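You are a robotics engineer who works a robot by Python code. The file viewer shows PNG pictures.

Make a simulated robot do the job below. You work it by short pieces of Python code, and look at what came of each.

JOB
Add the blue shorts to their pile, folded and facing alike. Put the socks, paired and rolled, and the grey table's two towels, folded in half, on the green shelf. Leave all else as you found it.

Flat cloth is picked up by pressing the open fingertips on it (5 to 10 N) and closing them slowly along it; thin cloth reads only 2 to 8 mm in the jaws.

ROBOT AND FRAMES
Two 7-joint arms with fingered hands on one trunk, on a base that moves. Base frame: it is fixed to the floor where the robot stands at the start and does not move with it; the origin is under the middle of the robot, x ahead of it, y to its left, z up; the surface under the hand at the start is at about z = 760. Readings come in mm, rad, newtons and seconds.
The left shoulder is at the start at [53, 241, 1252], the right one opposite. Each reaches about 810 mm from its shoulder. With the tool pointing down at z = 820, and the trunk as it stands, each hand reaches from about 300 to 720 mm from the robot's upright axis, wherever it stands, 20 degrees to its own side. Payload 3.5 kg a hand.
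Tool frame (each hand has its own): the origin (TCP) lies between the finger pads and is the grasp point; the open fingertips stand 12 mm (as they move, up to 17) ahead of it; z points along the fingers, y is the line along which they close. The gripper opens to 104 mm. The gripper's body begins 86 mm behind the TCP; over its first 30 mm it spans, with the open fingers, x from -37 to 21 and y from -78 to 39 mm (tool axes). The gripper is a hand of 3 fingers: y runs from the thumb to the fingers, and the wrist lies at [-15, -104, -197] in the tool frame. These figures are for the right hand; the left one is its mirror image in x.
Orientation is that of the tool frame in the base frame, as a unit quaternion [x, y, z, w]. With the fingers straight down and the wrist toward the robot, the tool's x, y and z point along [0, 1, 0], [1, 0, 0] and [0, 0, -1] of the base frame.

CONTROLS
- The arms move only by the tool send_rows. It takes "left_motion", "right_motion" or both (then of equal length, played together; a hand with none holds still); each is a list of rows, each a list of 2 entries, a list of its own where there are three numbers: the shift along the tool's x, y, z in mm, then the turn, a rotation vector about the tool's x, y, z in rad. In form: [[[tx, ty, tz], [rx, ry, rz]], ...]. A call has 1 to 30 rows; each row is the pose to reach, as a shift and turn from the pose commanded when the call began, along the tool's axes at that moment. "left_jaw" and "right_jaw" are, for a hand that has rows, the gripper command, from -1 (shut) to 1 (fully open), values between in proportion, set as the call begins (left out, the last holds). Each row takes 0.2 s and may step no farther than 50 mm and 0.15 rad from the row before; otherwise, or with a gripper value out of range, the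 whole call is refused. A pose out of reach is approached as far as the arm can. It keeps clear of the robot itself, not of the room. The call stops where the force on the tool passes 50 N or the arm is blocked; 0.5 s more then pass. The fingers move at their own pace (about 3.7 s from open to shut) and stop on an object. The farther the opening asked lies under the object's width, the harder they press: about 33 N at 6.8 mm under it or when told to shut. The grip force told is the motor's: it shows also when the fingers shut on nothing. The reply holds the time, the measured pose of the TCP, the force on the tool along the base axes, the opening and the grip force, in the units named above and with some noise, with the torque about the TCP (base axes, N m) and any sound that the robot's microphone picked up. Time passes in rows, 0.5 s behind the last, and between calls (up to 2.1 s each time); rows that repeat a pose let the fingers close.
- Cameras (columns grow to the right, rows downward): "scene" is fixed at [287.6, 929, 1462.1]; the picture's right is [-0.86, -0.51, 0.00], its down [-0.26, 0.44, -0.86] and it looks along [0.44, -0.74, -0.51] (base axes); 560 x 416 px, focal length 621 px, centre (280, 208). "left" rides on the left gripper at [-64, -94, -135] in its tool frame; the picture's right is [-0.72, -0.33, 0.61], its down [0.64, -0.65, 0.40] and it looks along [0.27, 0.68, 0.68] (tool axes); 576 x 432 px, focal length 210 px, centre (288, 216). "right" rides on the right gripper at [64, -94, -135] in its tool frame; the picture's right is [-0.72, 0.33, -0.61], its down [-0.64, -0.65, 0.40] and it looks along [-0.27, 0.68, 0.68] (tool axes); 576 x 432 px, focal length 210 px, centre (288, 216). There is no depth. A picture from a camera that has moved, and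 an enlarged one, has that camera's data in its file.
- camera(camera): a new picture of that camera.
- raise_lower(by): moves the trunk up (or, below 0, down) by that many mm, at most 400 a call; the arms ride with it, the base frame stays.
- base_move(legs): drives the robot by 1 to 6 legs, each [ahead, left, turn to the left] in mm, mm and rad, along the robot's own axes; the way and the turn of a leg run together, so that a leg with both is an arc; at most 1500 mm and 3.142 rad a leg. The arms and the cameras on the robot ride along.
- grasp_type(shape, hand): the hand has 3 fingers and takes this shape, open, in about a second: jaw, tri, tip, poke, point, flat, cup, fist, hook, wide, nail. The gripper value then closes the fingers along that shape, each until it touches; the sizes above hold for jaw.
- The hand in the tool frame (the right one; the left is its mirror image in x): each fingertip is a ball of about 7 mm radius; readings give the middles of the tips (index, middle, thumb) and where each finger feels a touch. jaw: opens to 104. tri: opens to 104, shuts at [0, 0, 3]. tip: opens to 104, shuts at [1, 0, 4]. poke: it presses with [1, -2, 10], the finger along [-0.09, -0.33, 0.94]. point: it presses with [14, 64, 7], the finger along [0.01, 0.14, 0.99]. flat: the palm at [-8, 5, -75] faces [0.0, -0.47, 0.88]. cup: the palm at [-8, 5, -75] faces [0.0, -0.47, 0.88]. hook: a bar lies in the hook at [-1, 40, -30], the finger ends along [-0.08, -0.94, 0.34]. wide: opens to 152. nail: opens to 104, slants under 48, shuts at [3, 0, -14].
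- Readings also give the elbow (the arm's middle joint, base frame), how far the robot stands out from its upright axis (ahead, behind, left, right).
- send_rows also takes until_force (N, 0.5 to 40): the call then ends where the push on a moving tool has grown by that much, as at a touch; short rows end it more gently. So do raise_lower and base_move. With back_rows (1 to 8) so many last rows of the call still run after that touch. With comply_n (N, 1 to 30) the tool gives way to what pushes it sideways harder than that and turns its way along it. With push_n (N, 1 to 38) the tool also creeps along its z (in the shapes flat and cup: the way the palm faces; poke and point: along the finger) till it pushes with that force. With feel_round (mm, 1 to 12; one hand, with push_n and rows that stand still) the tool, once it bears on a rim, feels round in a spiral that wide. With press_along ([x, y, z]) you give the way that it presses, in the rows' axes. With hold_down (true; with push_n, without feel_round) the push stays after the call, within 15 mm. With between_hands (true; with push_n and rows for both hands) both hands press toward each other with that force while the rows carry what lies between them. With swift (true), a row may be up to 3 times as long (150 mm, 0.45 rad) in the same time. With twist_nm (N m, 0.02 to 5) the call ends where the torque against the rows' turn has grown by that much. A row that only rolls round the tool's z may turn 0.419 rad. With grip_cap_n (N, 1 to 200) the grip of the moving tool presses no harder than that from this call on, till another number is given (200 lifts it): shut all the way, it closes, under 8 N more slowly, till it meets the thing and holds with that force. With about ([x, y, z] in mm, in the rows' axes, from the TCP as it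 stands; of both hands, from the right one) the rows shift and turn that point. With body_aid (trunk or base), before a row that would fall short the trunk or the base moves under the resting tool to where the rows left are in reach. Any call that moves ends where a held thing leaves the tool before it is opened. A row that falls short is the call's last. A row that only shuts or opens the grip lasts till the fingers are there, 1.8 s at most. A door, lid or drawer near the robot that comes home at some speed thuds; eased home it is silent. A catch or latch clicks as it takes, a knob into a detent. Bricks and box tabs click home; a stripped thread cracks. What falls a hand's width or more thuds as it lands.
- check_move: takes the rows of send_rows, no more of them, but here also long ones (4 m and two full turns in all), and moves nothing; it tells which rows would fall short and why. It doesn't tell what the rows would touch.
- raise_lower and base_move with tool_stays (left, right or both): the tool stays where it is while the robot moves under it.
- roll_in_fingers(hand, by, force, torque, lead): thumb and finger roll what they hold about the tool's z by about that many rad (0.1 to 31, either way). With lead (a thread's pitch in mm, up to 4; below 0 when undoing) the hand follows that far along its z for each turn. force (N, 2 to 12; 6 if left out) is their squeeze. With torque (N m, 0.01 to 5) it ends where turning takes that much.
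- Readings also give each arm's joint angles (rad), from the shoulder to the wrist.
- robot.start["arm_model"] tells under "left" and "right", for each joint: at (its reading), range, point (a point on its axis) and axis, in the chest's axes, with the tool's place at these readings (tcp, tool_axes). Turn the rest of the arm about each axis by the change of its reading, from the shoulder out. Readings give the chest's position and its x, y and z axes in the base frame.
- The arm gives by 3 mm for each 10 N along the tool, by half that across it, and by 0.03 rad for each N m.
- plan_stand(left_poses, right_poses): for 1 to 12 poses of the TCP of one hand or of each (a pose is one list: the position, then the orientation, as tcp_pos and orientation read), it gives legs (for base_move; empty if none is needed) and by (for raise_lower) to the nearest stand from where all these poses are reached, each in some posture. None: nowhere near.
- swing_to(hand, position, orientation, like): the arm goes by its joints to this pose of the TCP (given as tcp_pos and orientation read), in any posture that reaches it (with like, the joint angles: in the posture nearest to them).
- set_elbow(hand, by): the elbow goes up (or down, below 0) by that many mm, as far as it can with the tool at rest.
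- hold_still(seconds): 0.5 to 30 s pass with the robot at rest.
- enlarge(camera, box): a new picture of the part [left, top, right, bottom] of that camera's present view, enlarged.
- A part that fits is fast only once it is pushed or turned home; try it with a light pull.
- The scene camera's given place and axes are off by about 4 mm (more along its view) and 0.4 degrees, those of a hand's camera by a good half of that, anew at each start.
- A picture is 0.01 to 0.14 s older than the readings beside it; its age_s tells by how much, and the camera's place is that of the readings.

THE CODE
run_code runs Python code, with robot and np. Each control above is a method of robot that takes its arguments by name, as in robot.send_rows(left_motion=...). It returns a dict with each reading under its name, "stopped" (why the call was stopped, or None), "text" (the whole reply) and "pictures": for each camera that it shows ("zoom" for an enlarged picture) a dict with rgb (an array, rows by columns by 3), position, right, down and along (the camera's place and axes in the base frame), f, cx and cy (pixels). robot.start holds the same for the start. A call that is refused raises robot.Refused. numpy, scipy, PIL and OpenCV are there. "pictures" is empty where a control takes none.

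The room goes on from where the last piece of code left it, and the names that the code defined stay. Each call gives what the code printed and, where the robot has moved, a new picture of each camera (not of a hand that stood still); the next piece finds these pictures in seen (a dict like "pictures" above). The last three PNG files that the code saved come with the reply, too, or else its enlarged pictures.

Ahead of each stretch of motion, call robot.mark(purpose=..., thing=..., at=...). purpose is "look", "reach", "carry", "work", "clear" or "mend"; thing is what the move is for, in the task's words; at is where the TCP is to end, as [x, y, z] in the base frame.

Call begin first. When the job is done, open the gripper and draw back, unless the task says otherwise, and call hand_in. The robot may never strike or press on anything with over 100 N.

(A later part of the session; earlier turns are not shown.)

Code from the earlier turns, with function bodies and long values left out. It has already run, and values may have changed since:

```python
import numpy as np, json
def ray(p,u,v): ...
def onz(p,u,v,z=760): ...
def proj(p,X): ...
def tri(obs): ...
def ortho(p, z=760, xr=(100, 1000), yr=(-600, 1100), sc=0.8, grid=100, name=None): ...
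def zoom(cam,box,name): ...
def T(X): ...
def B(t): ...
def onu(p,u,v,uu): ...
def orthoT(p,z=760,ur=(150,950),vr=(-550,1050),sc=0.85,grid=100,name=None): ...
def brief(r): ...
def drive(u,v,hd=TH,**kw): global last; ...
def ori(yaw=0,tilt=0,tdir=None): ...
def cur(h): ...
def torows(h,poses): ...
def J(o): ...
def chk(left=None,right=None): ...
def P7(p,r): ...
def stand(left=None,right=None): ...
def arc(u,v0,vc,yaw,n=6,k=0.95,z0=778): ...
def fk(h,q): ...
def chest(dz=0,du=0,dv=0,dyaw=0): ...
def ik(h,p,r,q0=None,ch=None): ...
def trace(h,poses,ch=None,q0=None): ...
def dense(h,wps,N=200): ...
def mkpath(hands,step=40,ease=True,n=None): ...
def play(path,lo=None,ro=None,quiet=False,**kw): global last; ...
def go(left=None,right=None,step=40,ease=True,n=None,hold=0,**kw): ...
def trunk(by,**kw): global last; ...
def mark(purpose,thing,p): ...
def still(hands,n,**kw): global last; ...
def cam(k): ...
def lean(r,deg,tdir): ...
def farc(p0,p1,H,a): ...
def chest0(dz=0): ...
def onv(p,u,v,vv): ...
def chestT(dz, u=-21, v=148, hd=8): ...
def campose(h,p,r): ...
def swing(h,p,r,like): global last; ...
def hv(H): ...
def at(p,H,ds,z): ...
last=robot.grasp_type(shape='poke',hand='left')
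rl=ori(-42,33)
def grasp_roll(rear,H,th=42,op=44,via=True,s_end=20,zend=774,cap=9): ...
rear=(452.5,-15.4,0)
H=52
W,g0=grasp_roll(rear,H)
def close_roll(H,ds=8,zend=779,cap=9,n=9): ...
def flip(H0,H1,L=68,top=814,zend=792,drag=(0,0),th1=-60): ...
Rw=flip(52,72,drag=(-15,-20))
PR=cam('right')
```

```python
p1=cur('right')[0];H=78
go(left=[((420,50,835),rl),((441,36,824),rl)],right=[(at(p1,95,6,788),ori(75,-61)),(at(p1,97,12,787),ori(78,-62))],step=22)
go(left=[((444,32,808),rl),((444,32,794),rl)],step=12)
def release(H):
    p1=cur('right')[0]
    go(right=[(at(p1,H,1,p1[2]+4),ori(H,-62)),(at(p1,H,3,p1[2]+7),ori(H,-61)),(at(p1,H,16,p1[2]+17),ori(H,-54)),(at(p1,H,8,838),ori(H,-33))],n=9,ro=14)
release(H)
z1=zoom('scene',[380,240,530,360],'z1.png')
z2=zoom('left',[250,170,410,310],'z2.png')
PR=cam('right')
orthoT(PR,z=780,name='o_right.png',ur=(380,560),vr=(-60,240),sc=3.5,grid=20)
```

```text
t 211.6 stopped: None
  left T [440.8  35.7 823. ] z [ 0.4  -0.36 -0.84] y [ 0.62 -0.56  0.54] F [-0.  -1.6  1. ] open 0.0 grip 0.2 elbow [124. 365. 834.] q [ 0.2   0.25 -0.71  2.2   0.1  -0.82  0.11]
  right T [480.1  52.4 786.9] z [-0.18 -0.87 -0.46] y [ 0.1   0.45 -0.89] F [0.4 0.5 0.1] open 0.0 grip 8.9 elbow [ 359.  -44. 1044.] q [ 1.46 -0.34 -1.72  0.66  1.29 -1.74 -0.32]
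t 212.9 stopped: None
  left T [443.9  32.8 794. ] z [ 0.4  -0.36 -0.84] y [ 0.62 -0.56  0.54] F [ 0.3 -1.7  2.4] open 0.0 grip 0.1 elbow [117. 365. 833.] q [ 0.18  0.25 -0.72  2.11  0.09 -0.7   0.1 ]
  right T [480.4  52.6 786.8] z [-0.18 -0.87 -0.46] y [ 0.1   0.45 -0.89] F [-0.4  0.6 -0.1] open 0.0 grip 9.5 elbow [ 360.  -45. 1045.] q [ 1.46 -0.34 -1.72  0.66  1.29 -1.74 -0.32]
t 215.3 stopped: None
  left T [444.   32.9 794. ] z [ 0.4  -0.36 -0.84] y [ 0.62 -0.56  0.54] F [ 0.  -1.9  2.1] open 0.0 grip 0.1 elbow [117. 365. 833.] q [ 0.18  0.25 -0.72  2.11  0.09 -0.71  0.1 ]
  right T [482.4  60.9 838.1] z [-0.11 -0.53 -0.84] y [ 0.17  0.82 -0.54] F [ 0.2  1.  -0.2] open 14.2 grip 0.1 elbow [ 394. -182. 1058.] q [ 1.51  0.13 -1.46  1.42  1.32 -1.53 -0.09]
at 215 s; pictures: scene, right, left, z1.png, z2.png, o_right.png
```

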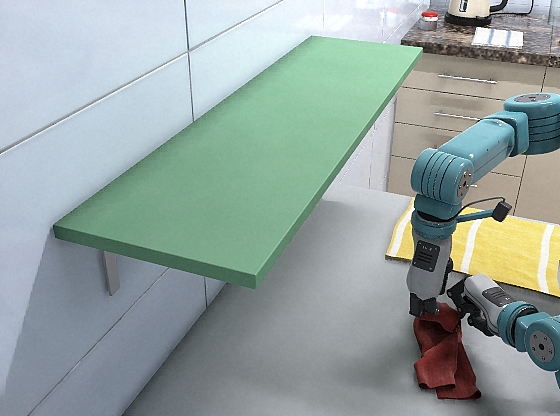

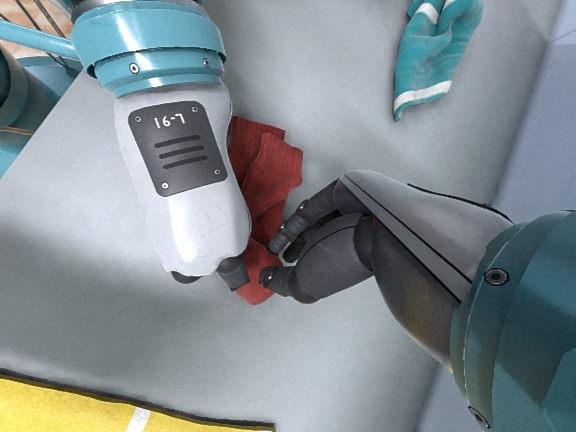

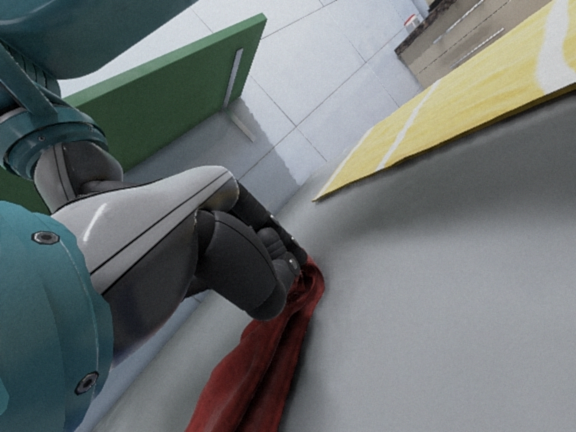

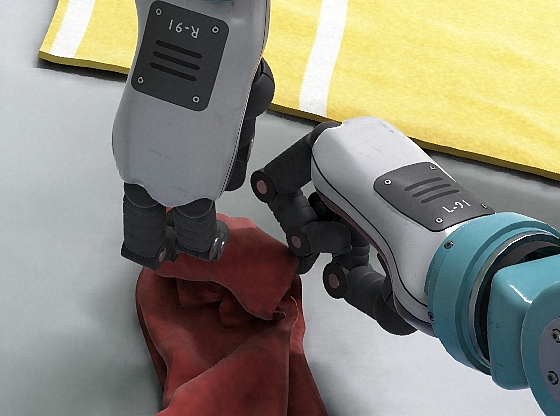

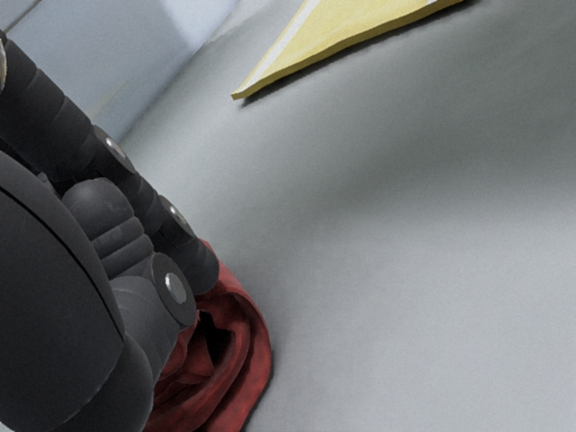

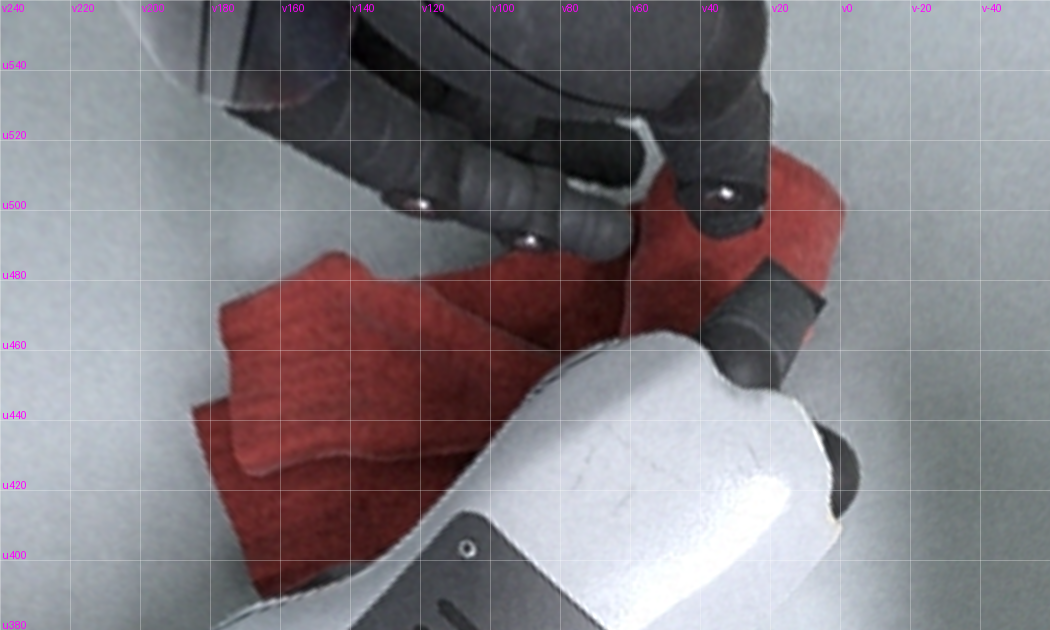

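```python
def grasp_roll(rear,H,th=40,op=48):
    a=np.radians(th); hs=op/2+7
    g0=at(rear,H,-10+hs*np.cos(a),771.5+hs*np.sin(a))
    return [(at(rear,H,25,842),ori(H,0)),(at(rear,H,0,822),ori(H,th-12)),(g0,ori(H,th))],g0
H=80;rear=(480,5,0)
W,g0=grasp_roll(rear,H)
trace('right',W);chk(right=W)
mark('reach','socks',g0)
go(right=W,step=30,ro=48)
z3=zoom('right',[180,190,340,330],'z3.png')
close_roll(H,ds=15,zend=780,n=10)
print(last['right_fingertips'])
z1=zoom('scene',[380,240,530,360],'z1.png')
z2=zoom('right',[180,190,340,330],'z2.png')
```

```text
right [484.  30. 842.] err 0.0 q [ 1.27  0.58 -1.24  1.81  1.37 -1.08 -0.3 ] elb [ 339. -315. 1013.] wr [ 481.  -76. 1039.]
  right [480.   5. 822.] err 0.0 q [ 0.81  0.75 -0.9   1.79  1.77 -0.77 -0.96] elb [ 250. -362.  949.] wr [ 463. -180.  947.]
  right [482.  19. 791.] err 0.0 q [ 0.61  0.61 -0.73  1.61  2.   -0.81 -1.38] elb [ 222. -330.  903.] wr [ 461. -188.  875.]
every row is in reach
right fingertips at the last pose, as now bent (base frame): [[469.0, 98.0, 797.0], [486.0, 98.0, 797.0], [474.0, 75.0, 779.0]]
t 218.4 stopped: None
  left T [443.9  32.7 794.2] z [ 0.4  -0.36 -0.84] y [ 0.62 -0.56  0.54] F [ 0.4 -2.   1.8] open 0.0 grip 0.1 elbow [117. 365. 833.] q [ 0.18  0.25 -0.72  2.11  0.08 -0.71  0.1 ]
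  right T [482.4  18.  792.2] z [ 0.11  0.64 -0.76] y [0.13 0.75 0.65] F [ 1.6 -1.5  1.4] open 45.2 grip 0.1 elbow [ 231. -341.  916.] q [ 0.67  0.66 -0.84  1.61  2.11 -0.74 -1.43]
  > right_touch: [-, -, [4.4, -35.0, 11.9]]
t 220.9 stopped: None
  left T [443.8  32.8 794. ] z [ 0.4  -0.36 -0.84] y [ 0.62 -0.56  0.54] F [ 0.3 -2.   1.8] open 0.0 grip 0.0 elbow [117. 365. 833.] q [ 0.18  0.25 -0.72  2.1   0.09 -0.7   0.1 ]
  right T [484.5  32.6 781.1] z [ 0.11  0.63 -0.76] y [0.13 0.75 0.64] F [ 1.  -1.3  4.2] open 0.0 grip 8.8 elbow [ 236. -330.  912.] q [ 0.68  0.62 -0.88  1.57  2.11 -0.72 -1.46]
  > right_touch: [-, -, [2.8, -15.4, 13.0]]
[[5.4, 8.8, 5.4], [-11.1, 8.3, 5.1], [-0.6, -11.8, 3.8]]
at 221 s; pictures: scene, right, z3.png, z1.png, z2.png
```

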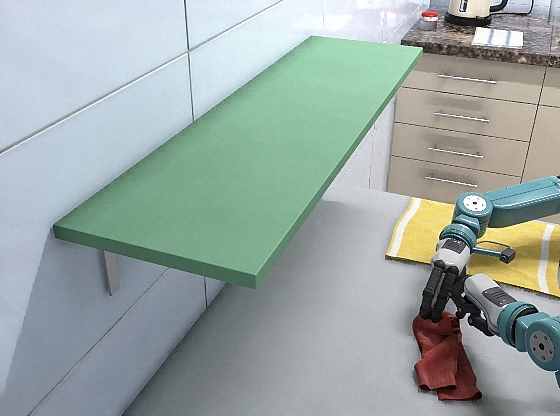

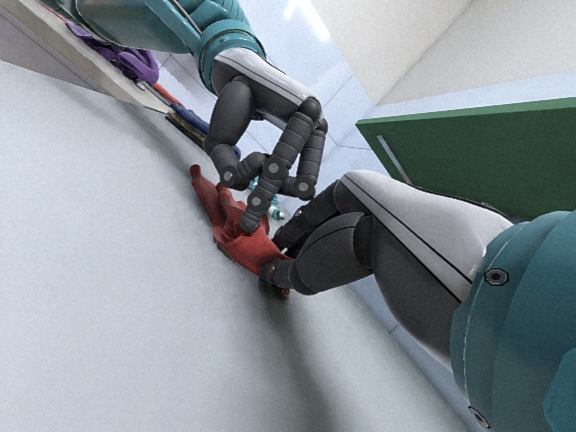

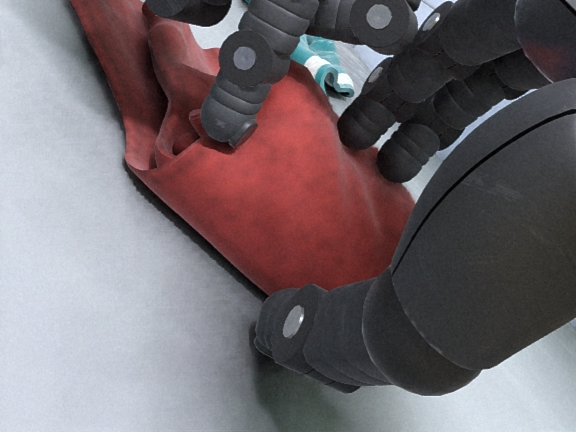

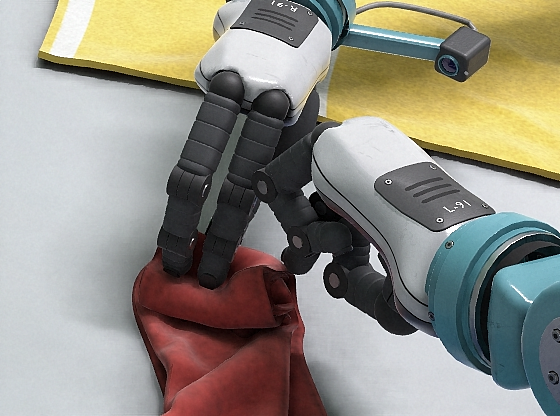

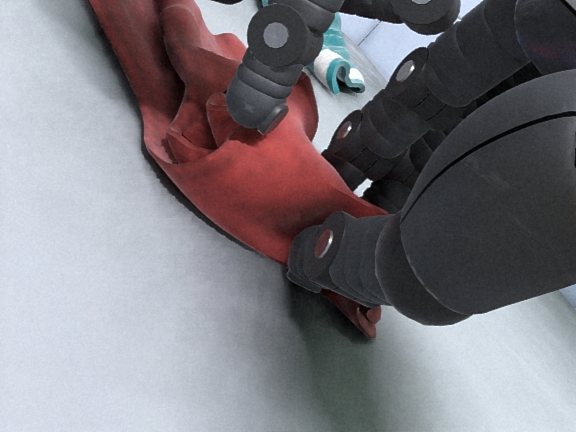

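```python
go(left=[((432,36,812),rl),((385,62,812),rl)],step=25)
Rw=flip(80,103,L=78,top=820,zend=793,drag=(12,-38),th1=-62)
chk(right=Rw);print(Rw[-1][0])
mark('work','socks',Rw[-1][0])
go(right=Rw,step=25)
z1=zoom('scene',[380,250,530,370],'z1.png')
z2=zoom('left',[250,170,410,310],'z2.png')
PR=cam('right')
orthoT(PR,z=785,name='o_right.png',ur=(380,560),vr=(-60,240),sc=3.5,grid=20)
```

```text
t 223.0 stopped: None
  left T [385.4  62.2 812.9] z [ 0.4  -0.37 -0.84] y [ 0.63 -0.55  0.55] F [ 0.  -1.8  1.5] open 0.0 grip 0.0 elbow [ 64. 398. 843.] q [-0.01  0.36 -0.7   2.34  0.03 -0.73  0.12]
  right T [484.5  32.8 781.1] z [ 0.11  0.63 -0.76] y [0.13 0.75 0.64] F [ 1.  -1.2  4.4] open 0.0 grip 9.4 elbow [ 236. -330.  912.] q [ 0.68  0.62 -0.88  1.57  2.11 -0.72 -1.46]
  > right_touch: [-, -, [3.2, -15.4, 13.2]]
every row is in reach
right fingertips at the last pose, as now bent (base frame): [[474.0, 138.0, 780.0], [490.0, 144.0, 781.0], [483.0, 132.0, 800.0]]
[494.43697708  72.76599384 793.        ]
t 228.2 stopped: None
  left T [385.9  62.  812.7] z [ 0.4  -0.37 -0.84] y [ 0.63 -0.55  0.55] F [ 0.5 -1.7  2. ] open 0.0 grip 0.0 elbow [ 64. 398. 843.] q [-0.    0.36 -0.7   2.34  0.03 -0.73  0.12]
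  right T [494.3  73.1 791.5] z [ 0.2  -0.86 -0.47] y [-0.1   0.46 -0.88] F [-0.2 -0.4  0.8] open 0.0 grip 8.9 elbow [ 360.  -46. 1042.] q [ 1.45 -0.34 -1.7   0.84  1.13 -1.72 -0.57]
at 228 s; pictures: scene, right, left, z1.png, z2.png, o_right.png
```

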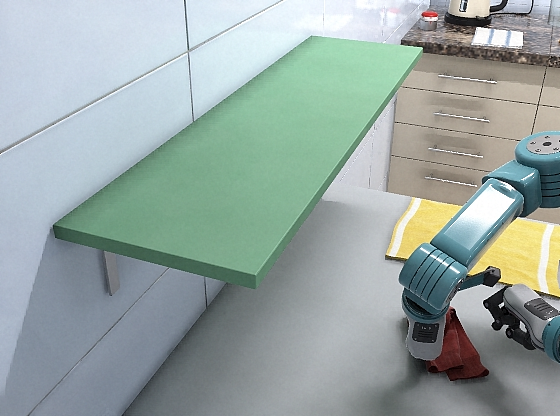

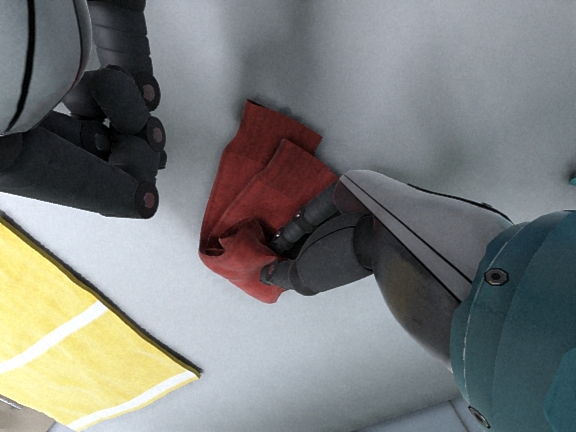

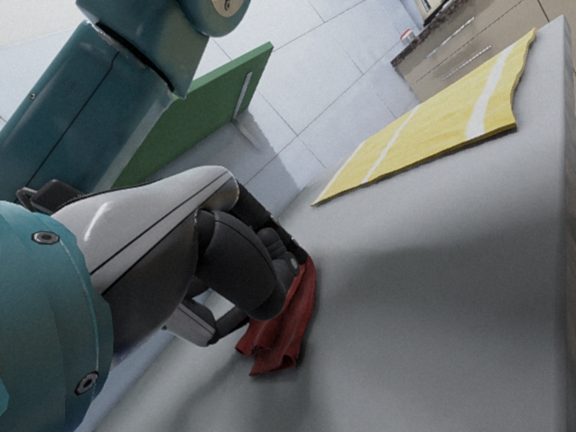

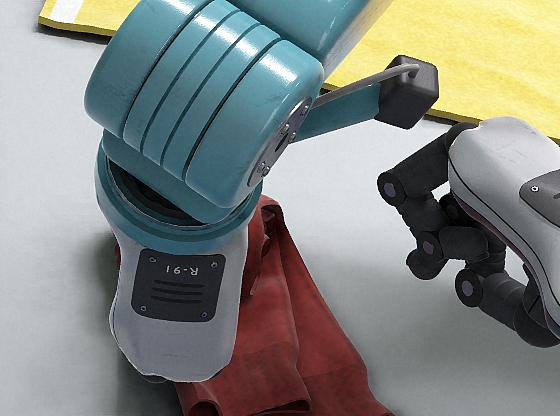

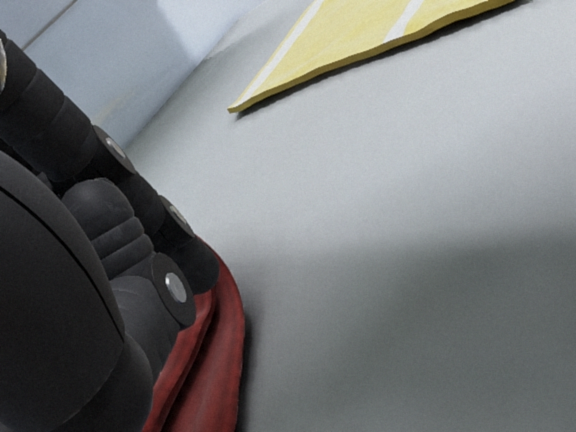

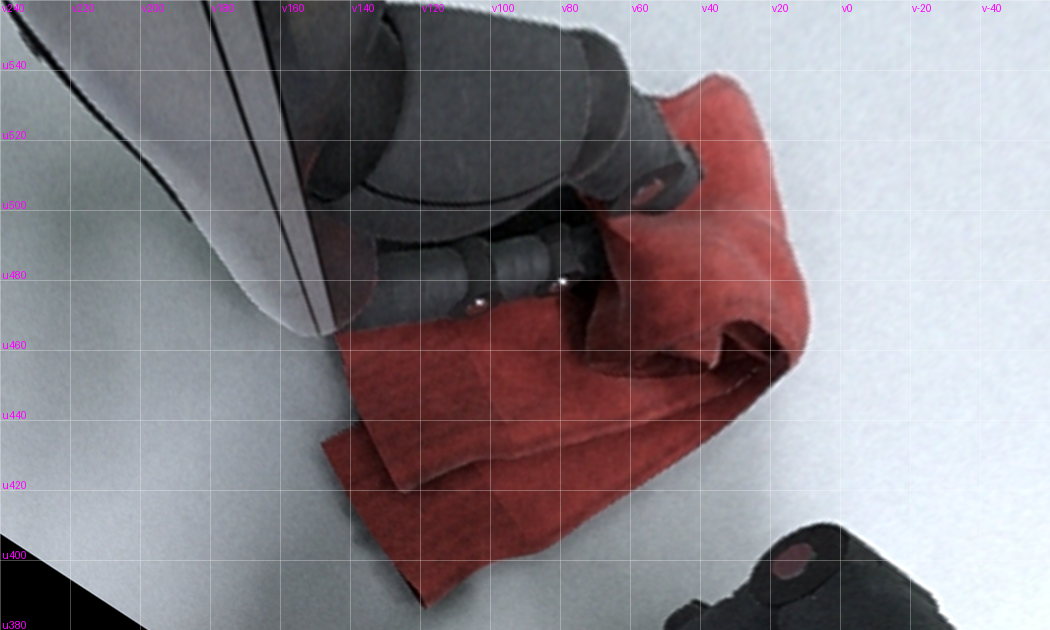

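```python
rl=ori(-14,33)
Lw=[((400,40,822),ori(-26,33)),((440,42,826),rl)]
Rw=[((485,79,791),ori(109,-62)),((474,86,789),ori(116,-62))]
trace('left',Lw+[((455,45,795),rl)]);chk(Lw,Rw)
go(left=Lw,right=Rw,step=20)
PR=cam('right')
orthoT(PR,z=790,name='o_right.png',ur=(360,560),vr=(-60,240),sc=3.5,grid=20)
z1=zoom('scene',[380,250,530,370],'z1.png')
z2=zoom('left',[200,170,410,350],'z2.png')
```

```text
left [400  40 822] err 0.0 q [-0.16  0.01 -0.72  2.29 -0.43 -0.79  0.17] elb [ 15. 292. 840.] wr [231. 139. 931.]
  left [440  42 826] err 0.0 q [-0.16 -0.21 -0.68  2.17 -0.68 -0.78  0.26] elb [ 19. 228. 850.] wr [254. 104. 935.]
  left [455  45 795] err 0.0 q [-0.13 -0.19 -0.62  2.06 -0.67 -0.69  0.31] elb [ 27. 235. 845.] wr [269. 107. 904.]
left hand would fall short: row 1 (row 1: the arm would meet the robot's body; short by 7.0 mm and 0.07 rad; another posture of the arm reaches the last pose; with body_aid the robot looks for a place from which the rows are in reach)
left fingertips at the last pose, as now bent (base frame): [[431.0, 100.0, 823.0], [402.0, 114.0, 863.0], [404.0, 99.0, 858.0]]
right fingertips at the last pose, as now bent (base frame): [[454.0, 146.0, 781.0], [467.0, 157.0, 780.0], [463.0, 143.0, 798.0]]
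t 229.4 stopped: None
  left T [391.4  43.2 818.5] z [ 0.46 -0.29 -0.84] y [ 0.71 -0.44  0.54] F [ 0.  -1.4  1.4] open 0.0 grip 0.0 elbow [ 32. 331. 836.] q [-0.1   0.13 -0.73  2.31 -0.29 -0.8   0.18]
  right T [487.6  77.3 790.5] z [ 0.27 -0.84 -0.47] y [-0.14  0.45 -0.88] F [ 0.4 -0.6  0.6] open 0.0 grip 8.7 elbow [ 359.  -52. 1033.] q [ 1.41 -0.31 -1.66  0.92  1.04 -1.75 -0.6 ]
  > left hand out of reach, approached as far as the arm can: row 4 (row 4: the arm would meet the robot's body; short by 4.0 mm and 0.035 rad)
at 230 s; pictures: scene, right, left, o_right.png, z1.png, z2.png
```

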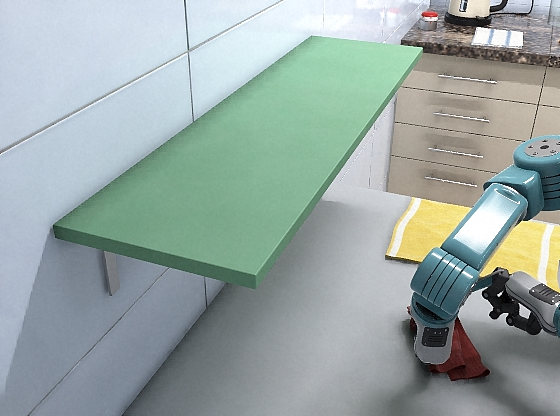

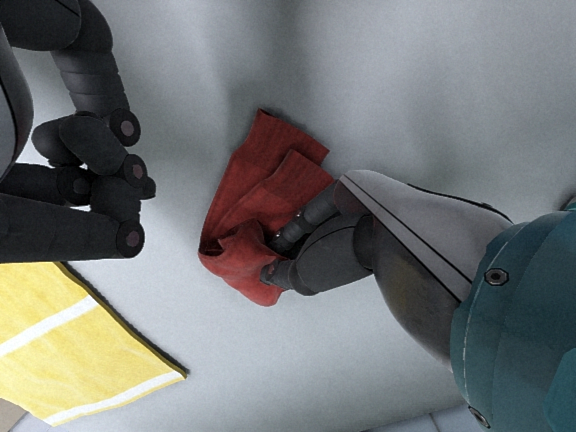

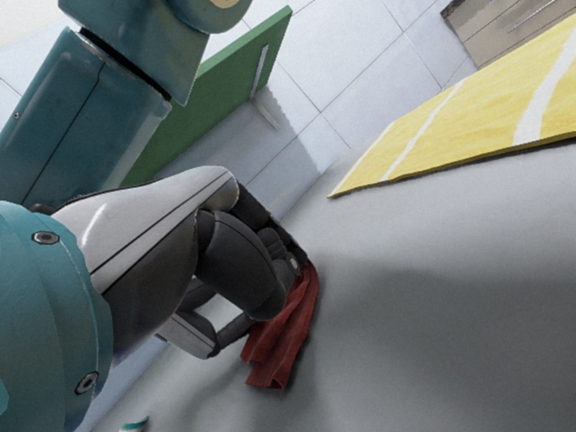

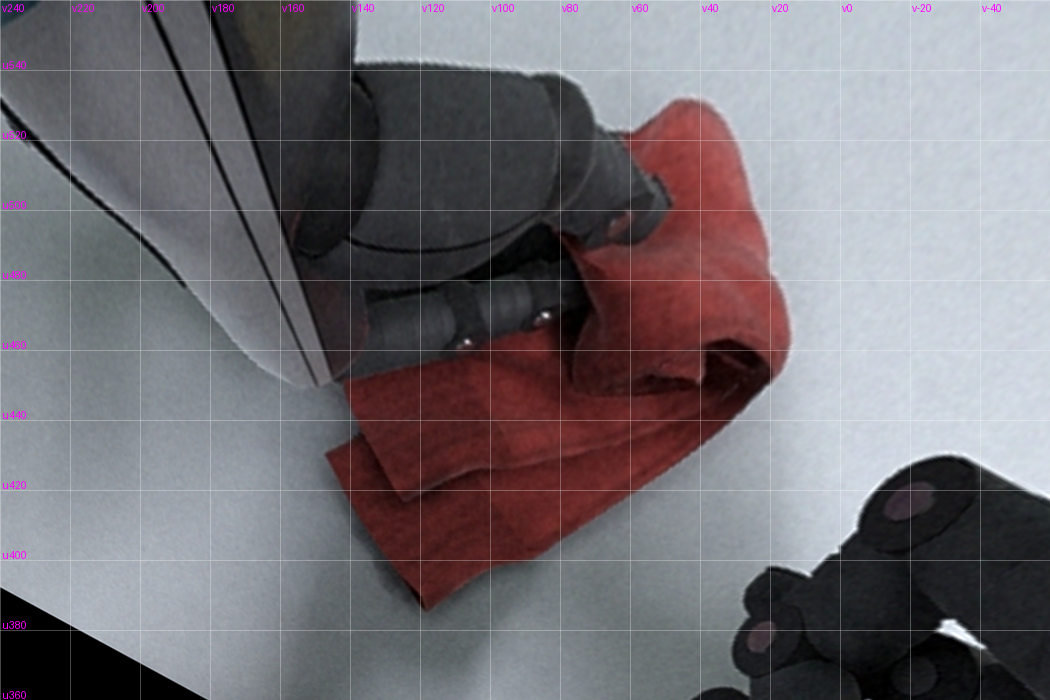

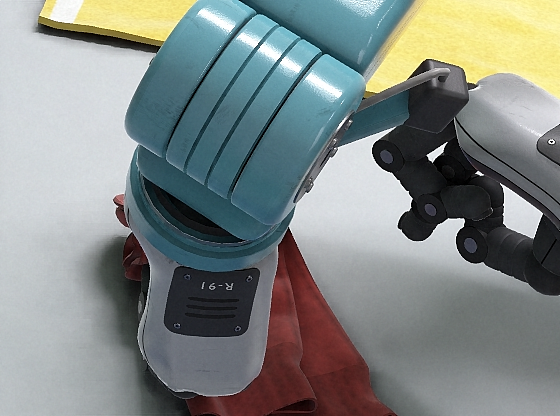

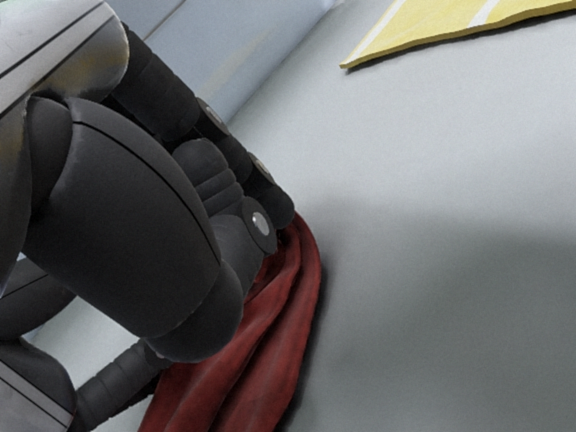

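```python
def okmove(path):
    kw={h+'_motion':torows(h,p[:30]) for h,p in path.items()}
    t=robot.check_move(**kw)['text']
    if 'every row is in reach' not in t: print(t); return False
    return True
def sgo(left=None,right=None,step=40,ease=True,n=None,hold=0,**kw):
    hands={h:w for h,w in (('left',left),('right',right)) if w}
    path=mkpath(hands,step,ease,n)
    for h in path: path[h]+= [path[h][-1]]*hold
    if not okmove(path): raise RuntimeError('would fall short; nothing moved')
    return play(path,**kw)
rl=ori(-20,31)
sgo(left=[((425,42,826),ori(-29,32)),((452,46,828),rl)],right=[((481,82,790),ori(112,-62)),((474,87,789),ori(117,-62))],step=15)
PR=cam('right')
orthoT(PR,z=790,name='o_right.png',ur=(360,560),vr=(-60,240),sc=3.5,grid=20)
z1=zoom('scene',[380,250,530,370],'z1.png')
z2=zoom('left',[200,170,410,350],'z2.png')
```

```text
t 231.7 stopped: None
  left T [452.7  45.8 828.5] z [ 0.48 -0.18 -0.86] y [ 0.8  -0.3   0.52] F [ 0.5 -1.5  1. ] open 0.0 grip 0.0 elbow [113. 319. 828.] q [ 0.17  0.1  -0.83  2.19 -0.5  -1.04  0.52]
  right T [473.9  87.  788.8] z [ 0.4  -0.79 -0.47] y [-0.21  0.42 -0.88] F [-0.1 -1.   1.1] open 0.0 grip 9.4 elbow [ 362.  -60. 1030.] q [ 1.41 -0.29 -1.7   1.09  1.03 -1.75 -0.62]
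at 232 s; pictures: scene, right, left, o_right.png, z1.png, z2.png
```

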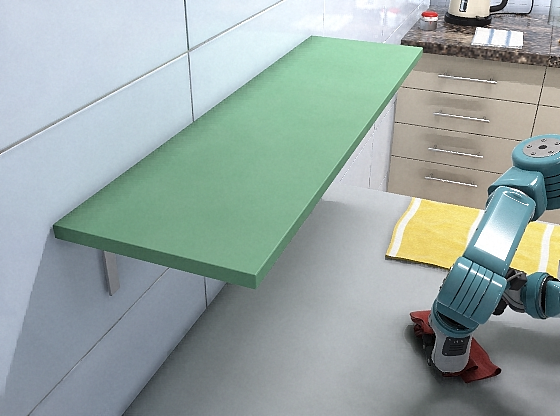

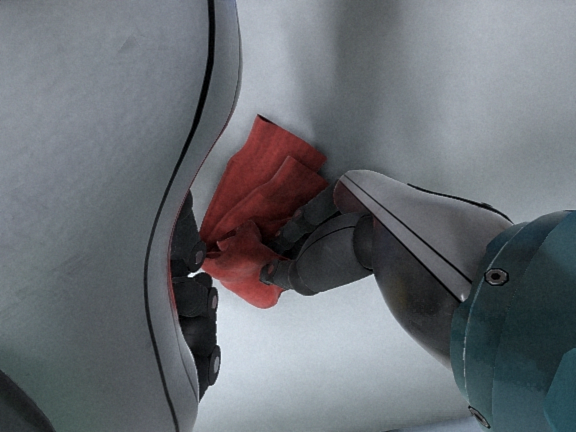

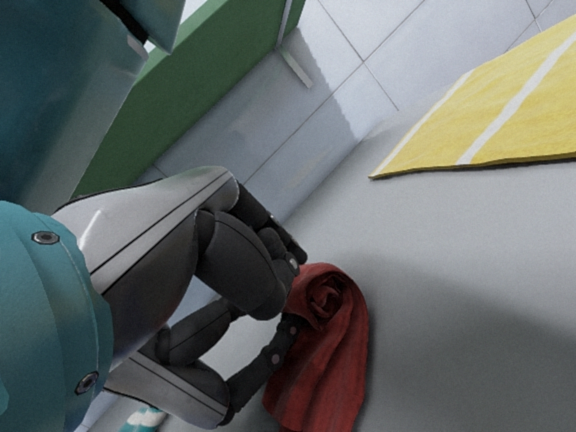

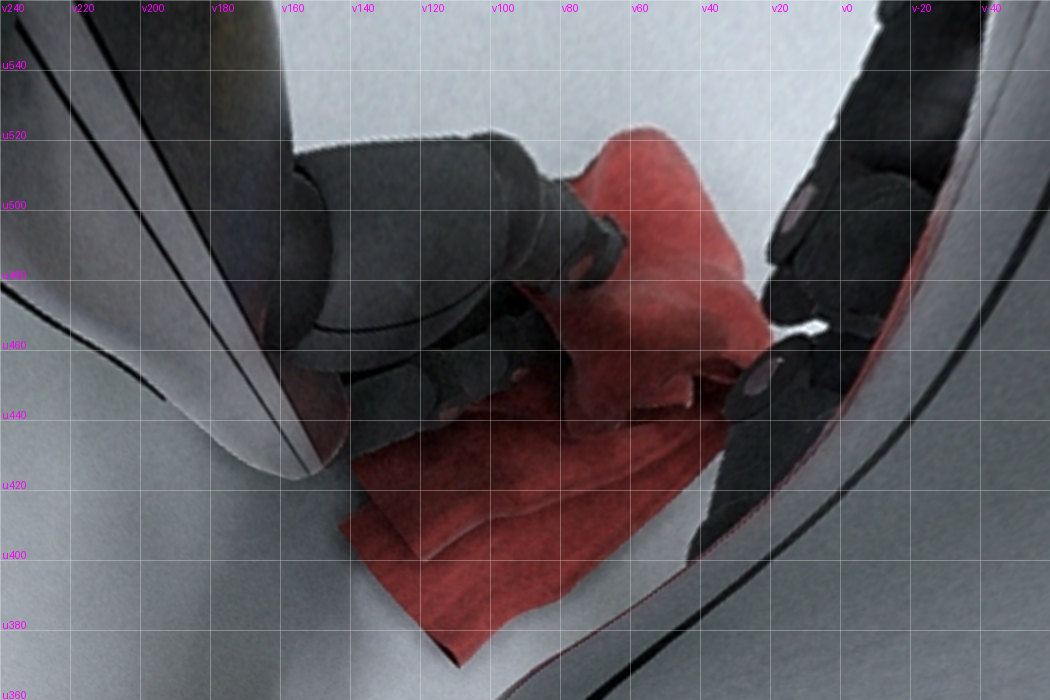

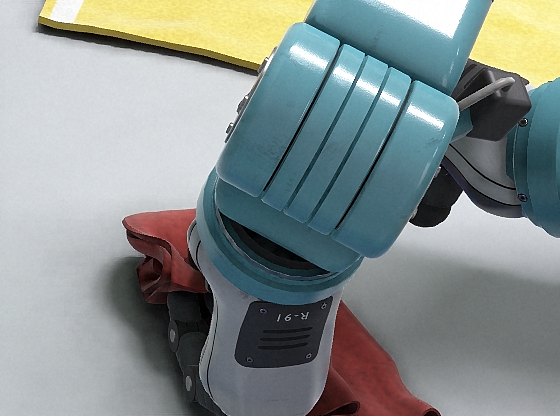

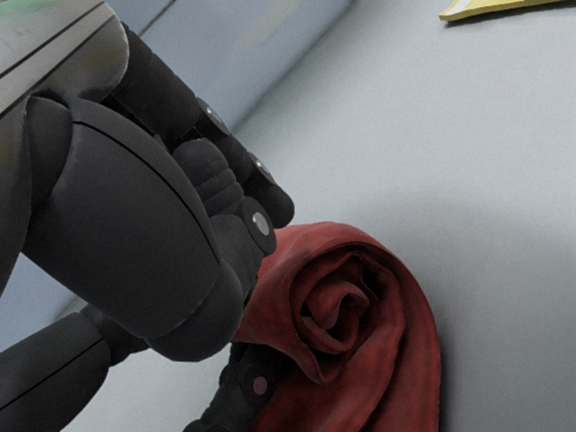

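```python
sgo(left=[((452,55,815),rl),((452,55,797),rl)],step=14)
release(117)
PR=cam('right')
orthoT(PR,z=782,name='o_right.png',ur=(360,560),vr=(-60,240),sc=3.5,grid=20)
z1=zoom('scene',[380,270,530,390],'z1.png')
z2=zoom('left',[200,170,410,350],'z2.png')
```

```text
t 233.0 stopped: None
  left T [452.2  55.7 796.8] z [ 0.49 -0.18 -0.86] y [ 0.8  -0.3   0.52] F [ 0.3 -0.8  1.9] open 0.0 grip 0.0 elbow [111. 345. 830.] q [ 0.17  0.19 -0.85  2.13 -0.53 -0.95  0.64]
  right T [473.9  86.9 788.6] z [ 0.4  -0.79 -0.47] y [-0.21  0.42 -0.88] F [ 0.7 -0.4  0.2] open 0.0 grip 9.3 elbow [ 362.  -60. 1030.] q [ 1.41 -0.29 -1.7   1.09  1.03 -1.75 -0.62]
t 235.4 stopped: None
  left T [452.1  55.5 796.6] z [ 0.48 -0.18 -0.86] y [ 0.8  -0.3   0.52] F [ 0.3 -0.6  1.6] open 0.0 grip 0.0 elbow [111. 345. 830.] q [ 0.17  0.19 -0.85  2.13 -0.53 -0.95  0.64]
  right T [470.7  94.  838.3] z [ 0.25 -0.48 -0.84] y [-0.38  0.75 -0.54] F [-0.2  0.5  0.5] open 15.2 grip 0.0 elbow [ 392. -149. 1057.] q [ 1.51  0.02 -1.48  1.4   1.35 -1.55 -0.68]
at 235 s; pictures: scene, right, left, o_right.png, z1.png, z2.png
```

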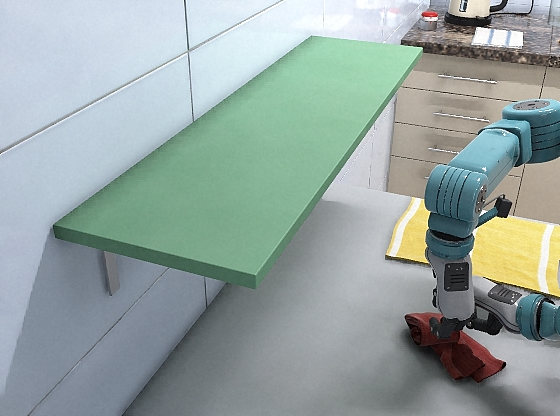

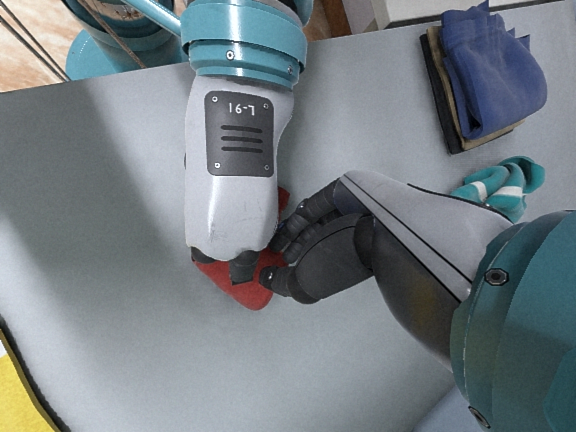

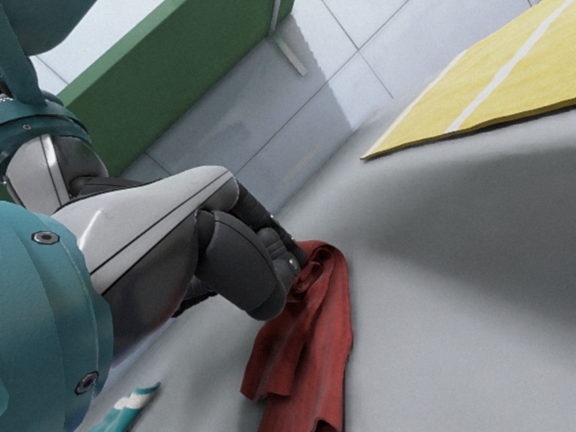

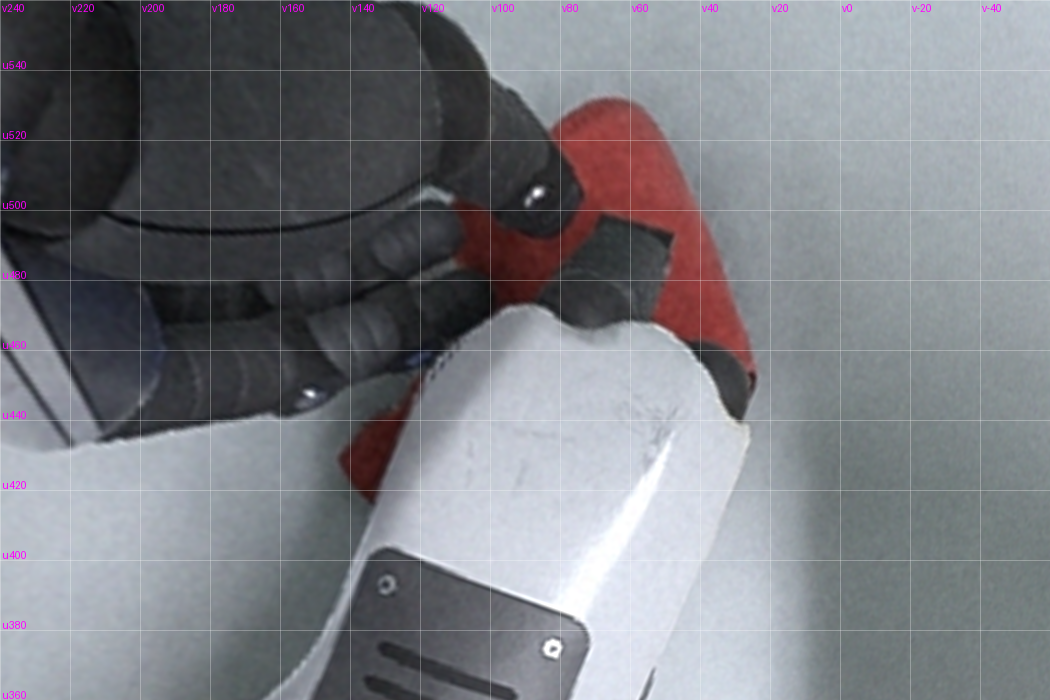

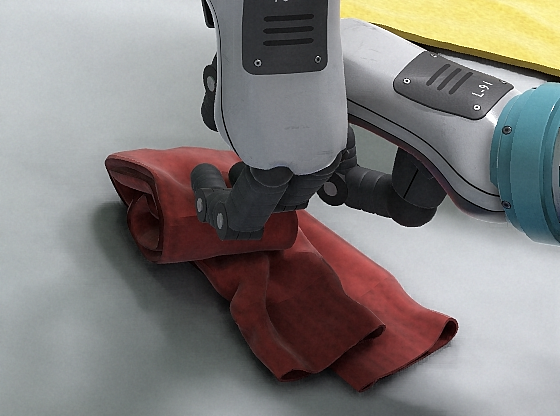

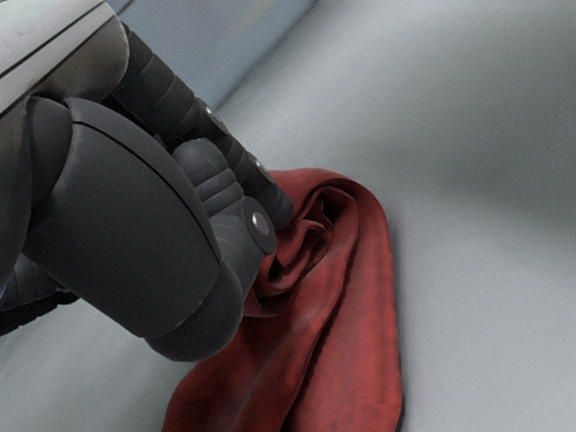

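```python
H=112;rear=(493,40,0)
W,g0=grasp_roll(rear,H,th=38,op=50)
mark('reach','socks',g0)
sgo(right=W,step=30,ro=50)
z3=zoom('right',[180,190,340,330],'z3.png')
close_roll(H,ds=16,zend=780,n=10)
print(last['right_fingertips'])
z1=zoom('scene',[380,270,530,390],'z1.png')
z2=zoom('right',[180,190,340,330],'z2.png')
```

```text
t 238.9 stopped: None
  left T [449.7  54.7 793.9] z [ 0.48 -0.18 -0.86] y [ 0.81 -0.29  0.52] F [-6.1 -2.  -2.7] open 0.0 grip 0.1 elbow [107. 343. 830.] q [ 0.16  0.19 -0.86  2.13 -0.55 -0.94  0.65]
  right T [489.1  53.6 793.8] z [-0.23  0.58 -0.78] y [-0.28  0.73  0.62] F [8.4 1.5 4.6] open 49.5 grip 0.1 elbow [ 324. -236.  939.] q [ 1.    0.29 -0.88  0.96  2.09 -1.45 -1.66]
  > left_touch: [-, [17.0, 35.6, -27.5], -]
  > right_touch: [[13.2, 39.6, -22.8], -, -]
t 242.1 stopped: None
  left T [449.8  55.5 797.5] z [ 0.49 -0.18 -0.85] y [ 0.8  -0.29  0.53] F [-6.5  0.4  3.5] open 0.0 grip 0.1 elbow [106. 345. 829.] q [ 0.15  0.19 -0.85  2.14 -0.56 -0.94  0.65]
  right T [484.1  66.5 780.8] z [-0.23  0.58 -0.78] y [-0.28  0.73  0.62] F [ 9.5 -3.8  5.7] open 1.3 grip 8.9 elbow [ 326. -228.  937.] q [ 1.    0.26 -0.92  0.93  2.1  -1.42 -1.7 ]
  > left_touch: [-, [11.5, 37.0, -22.9], -]
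  > right_touch: [[13.5, 32.9, -45.5], -, [2.4, -16.9, 12.9]]
[[5.1, 9.4, 4.4], [-11.9, 8.0, 5.7], [-0.5, -12.4, 3.9]]
at 243 s; pictures: scene, right, z3.png, z1.png, z2.png
```

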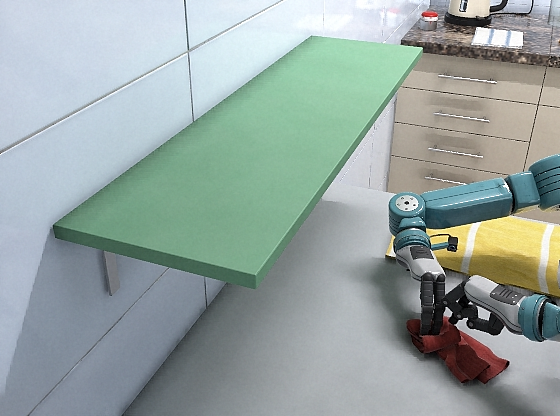

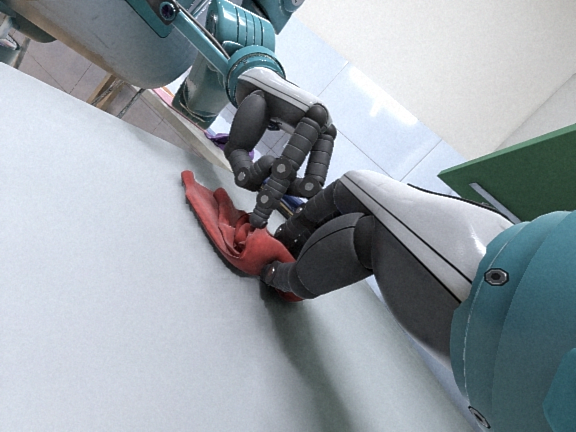

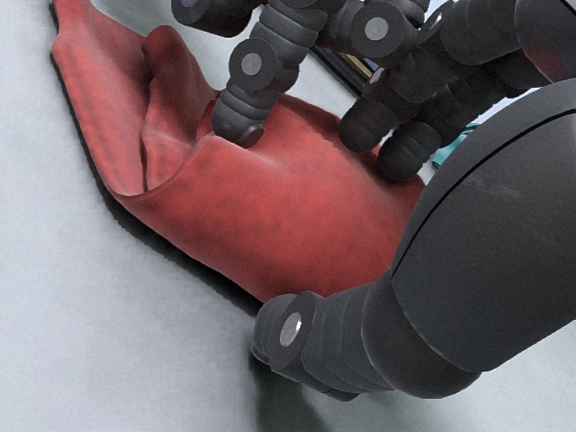

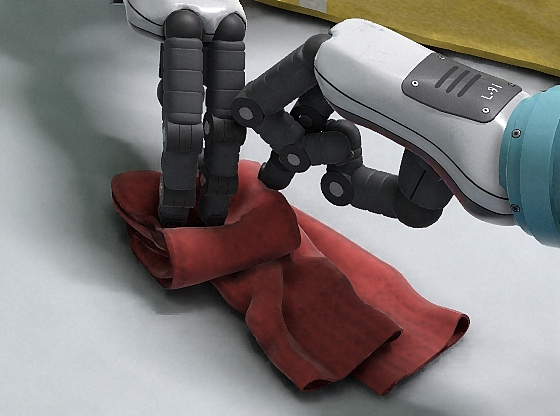

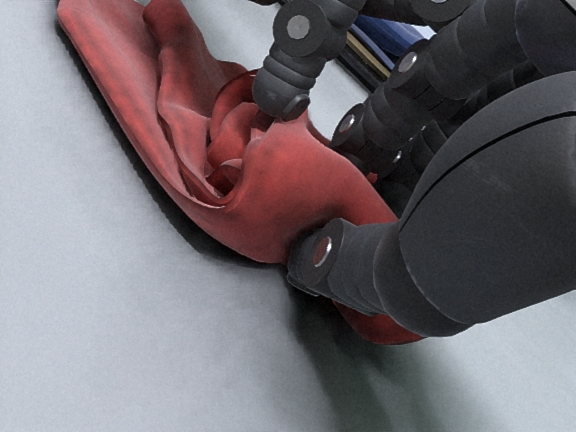

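```python
mark('clear','socks',(410,340,885))
sgo(left=[((425,62,806),rl),((400,110,840),ori(-38,30)),((400,230,875),ori(-55,20)),((410,340,885),ori(-65,10))],step=35)
Rw=flip(112,132,L=82,top=822,zend=794,drag=(30,-45),th1=-62)
print(Rw[-1][0])
mark('work','socks',Rw[-1][0])
sgo(right=Rw,step=25)
z1=zoom('scene',[380,270,530,390],'z1.png')
z2=zoom('left',[250,100,410,240],'z2.png')
PR=cam('right')
orthoT(PR,z=785,name='o_right.png',ur=(360,560),vr=(-60,240),sc=3.5,grid=20)
```

```text
t 245.8 stopped: None
  left T [414.  339.2 885.9] z [ 0.07 -0.16 -0.99] y [ 0.41 -0.89  0.17] F [-0.1 -0.9  0.3] open 0.0 grip 0.0 elbow [ 134.  609. 1112.] q [ 0.71  1.52 -0.74  2.16  1.97 -0.74 -0.79]
  right T [482.3  68.  780.6] z [-0.23  0.58 -0.78] y [-0.29  0.73  0.62] F [ 2.2 -1.3  7.4] open 1.3 grip 9.2 elbow [ 324. -229.  935.] q [ 0.99  0.27 -0.93  0.95  2.1  -1.41 -1.7 ]
  > right_touch: [-, -, [3.4, -15.6, 13.5]]
[468.80988539  92.58407057 794.        ]
t 251.0 stopped: None
  left T [414.1 339.2 885.6] z [ 0.07 -0.16 -0.99] y [ 0.41 -0.89  0.17] F [ 0.6 -1.  -0.1] open 0.0 grip 0.0 elbow [ 134.  609. 1112.] q [ 0.71  1.52 -0.74  2.16  1.96 -0.74 -0.79]
  right T [467.5  93.8 790.9] z [ 0.59 -0.66 -0.46] y [-0.32  0.34 -0.89] F [ 1.2 -0.9  1.5] open 0.7 grip 9.3 elbow [ 364.  -75. 1021.] q [ 1.38 -0.23 -1.69  1.28  0.92 -1.77 -0.76]
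at 251 s; pictures: scene, right, left, z1.png, z2.png, o_right.png
```

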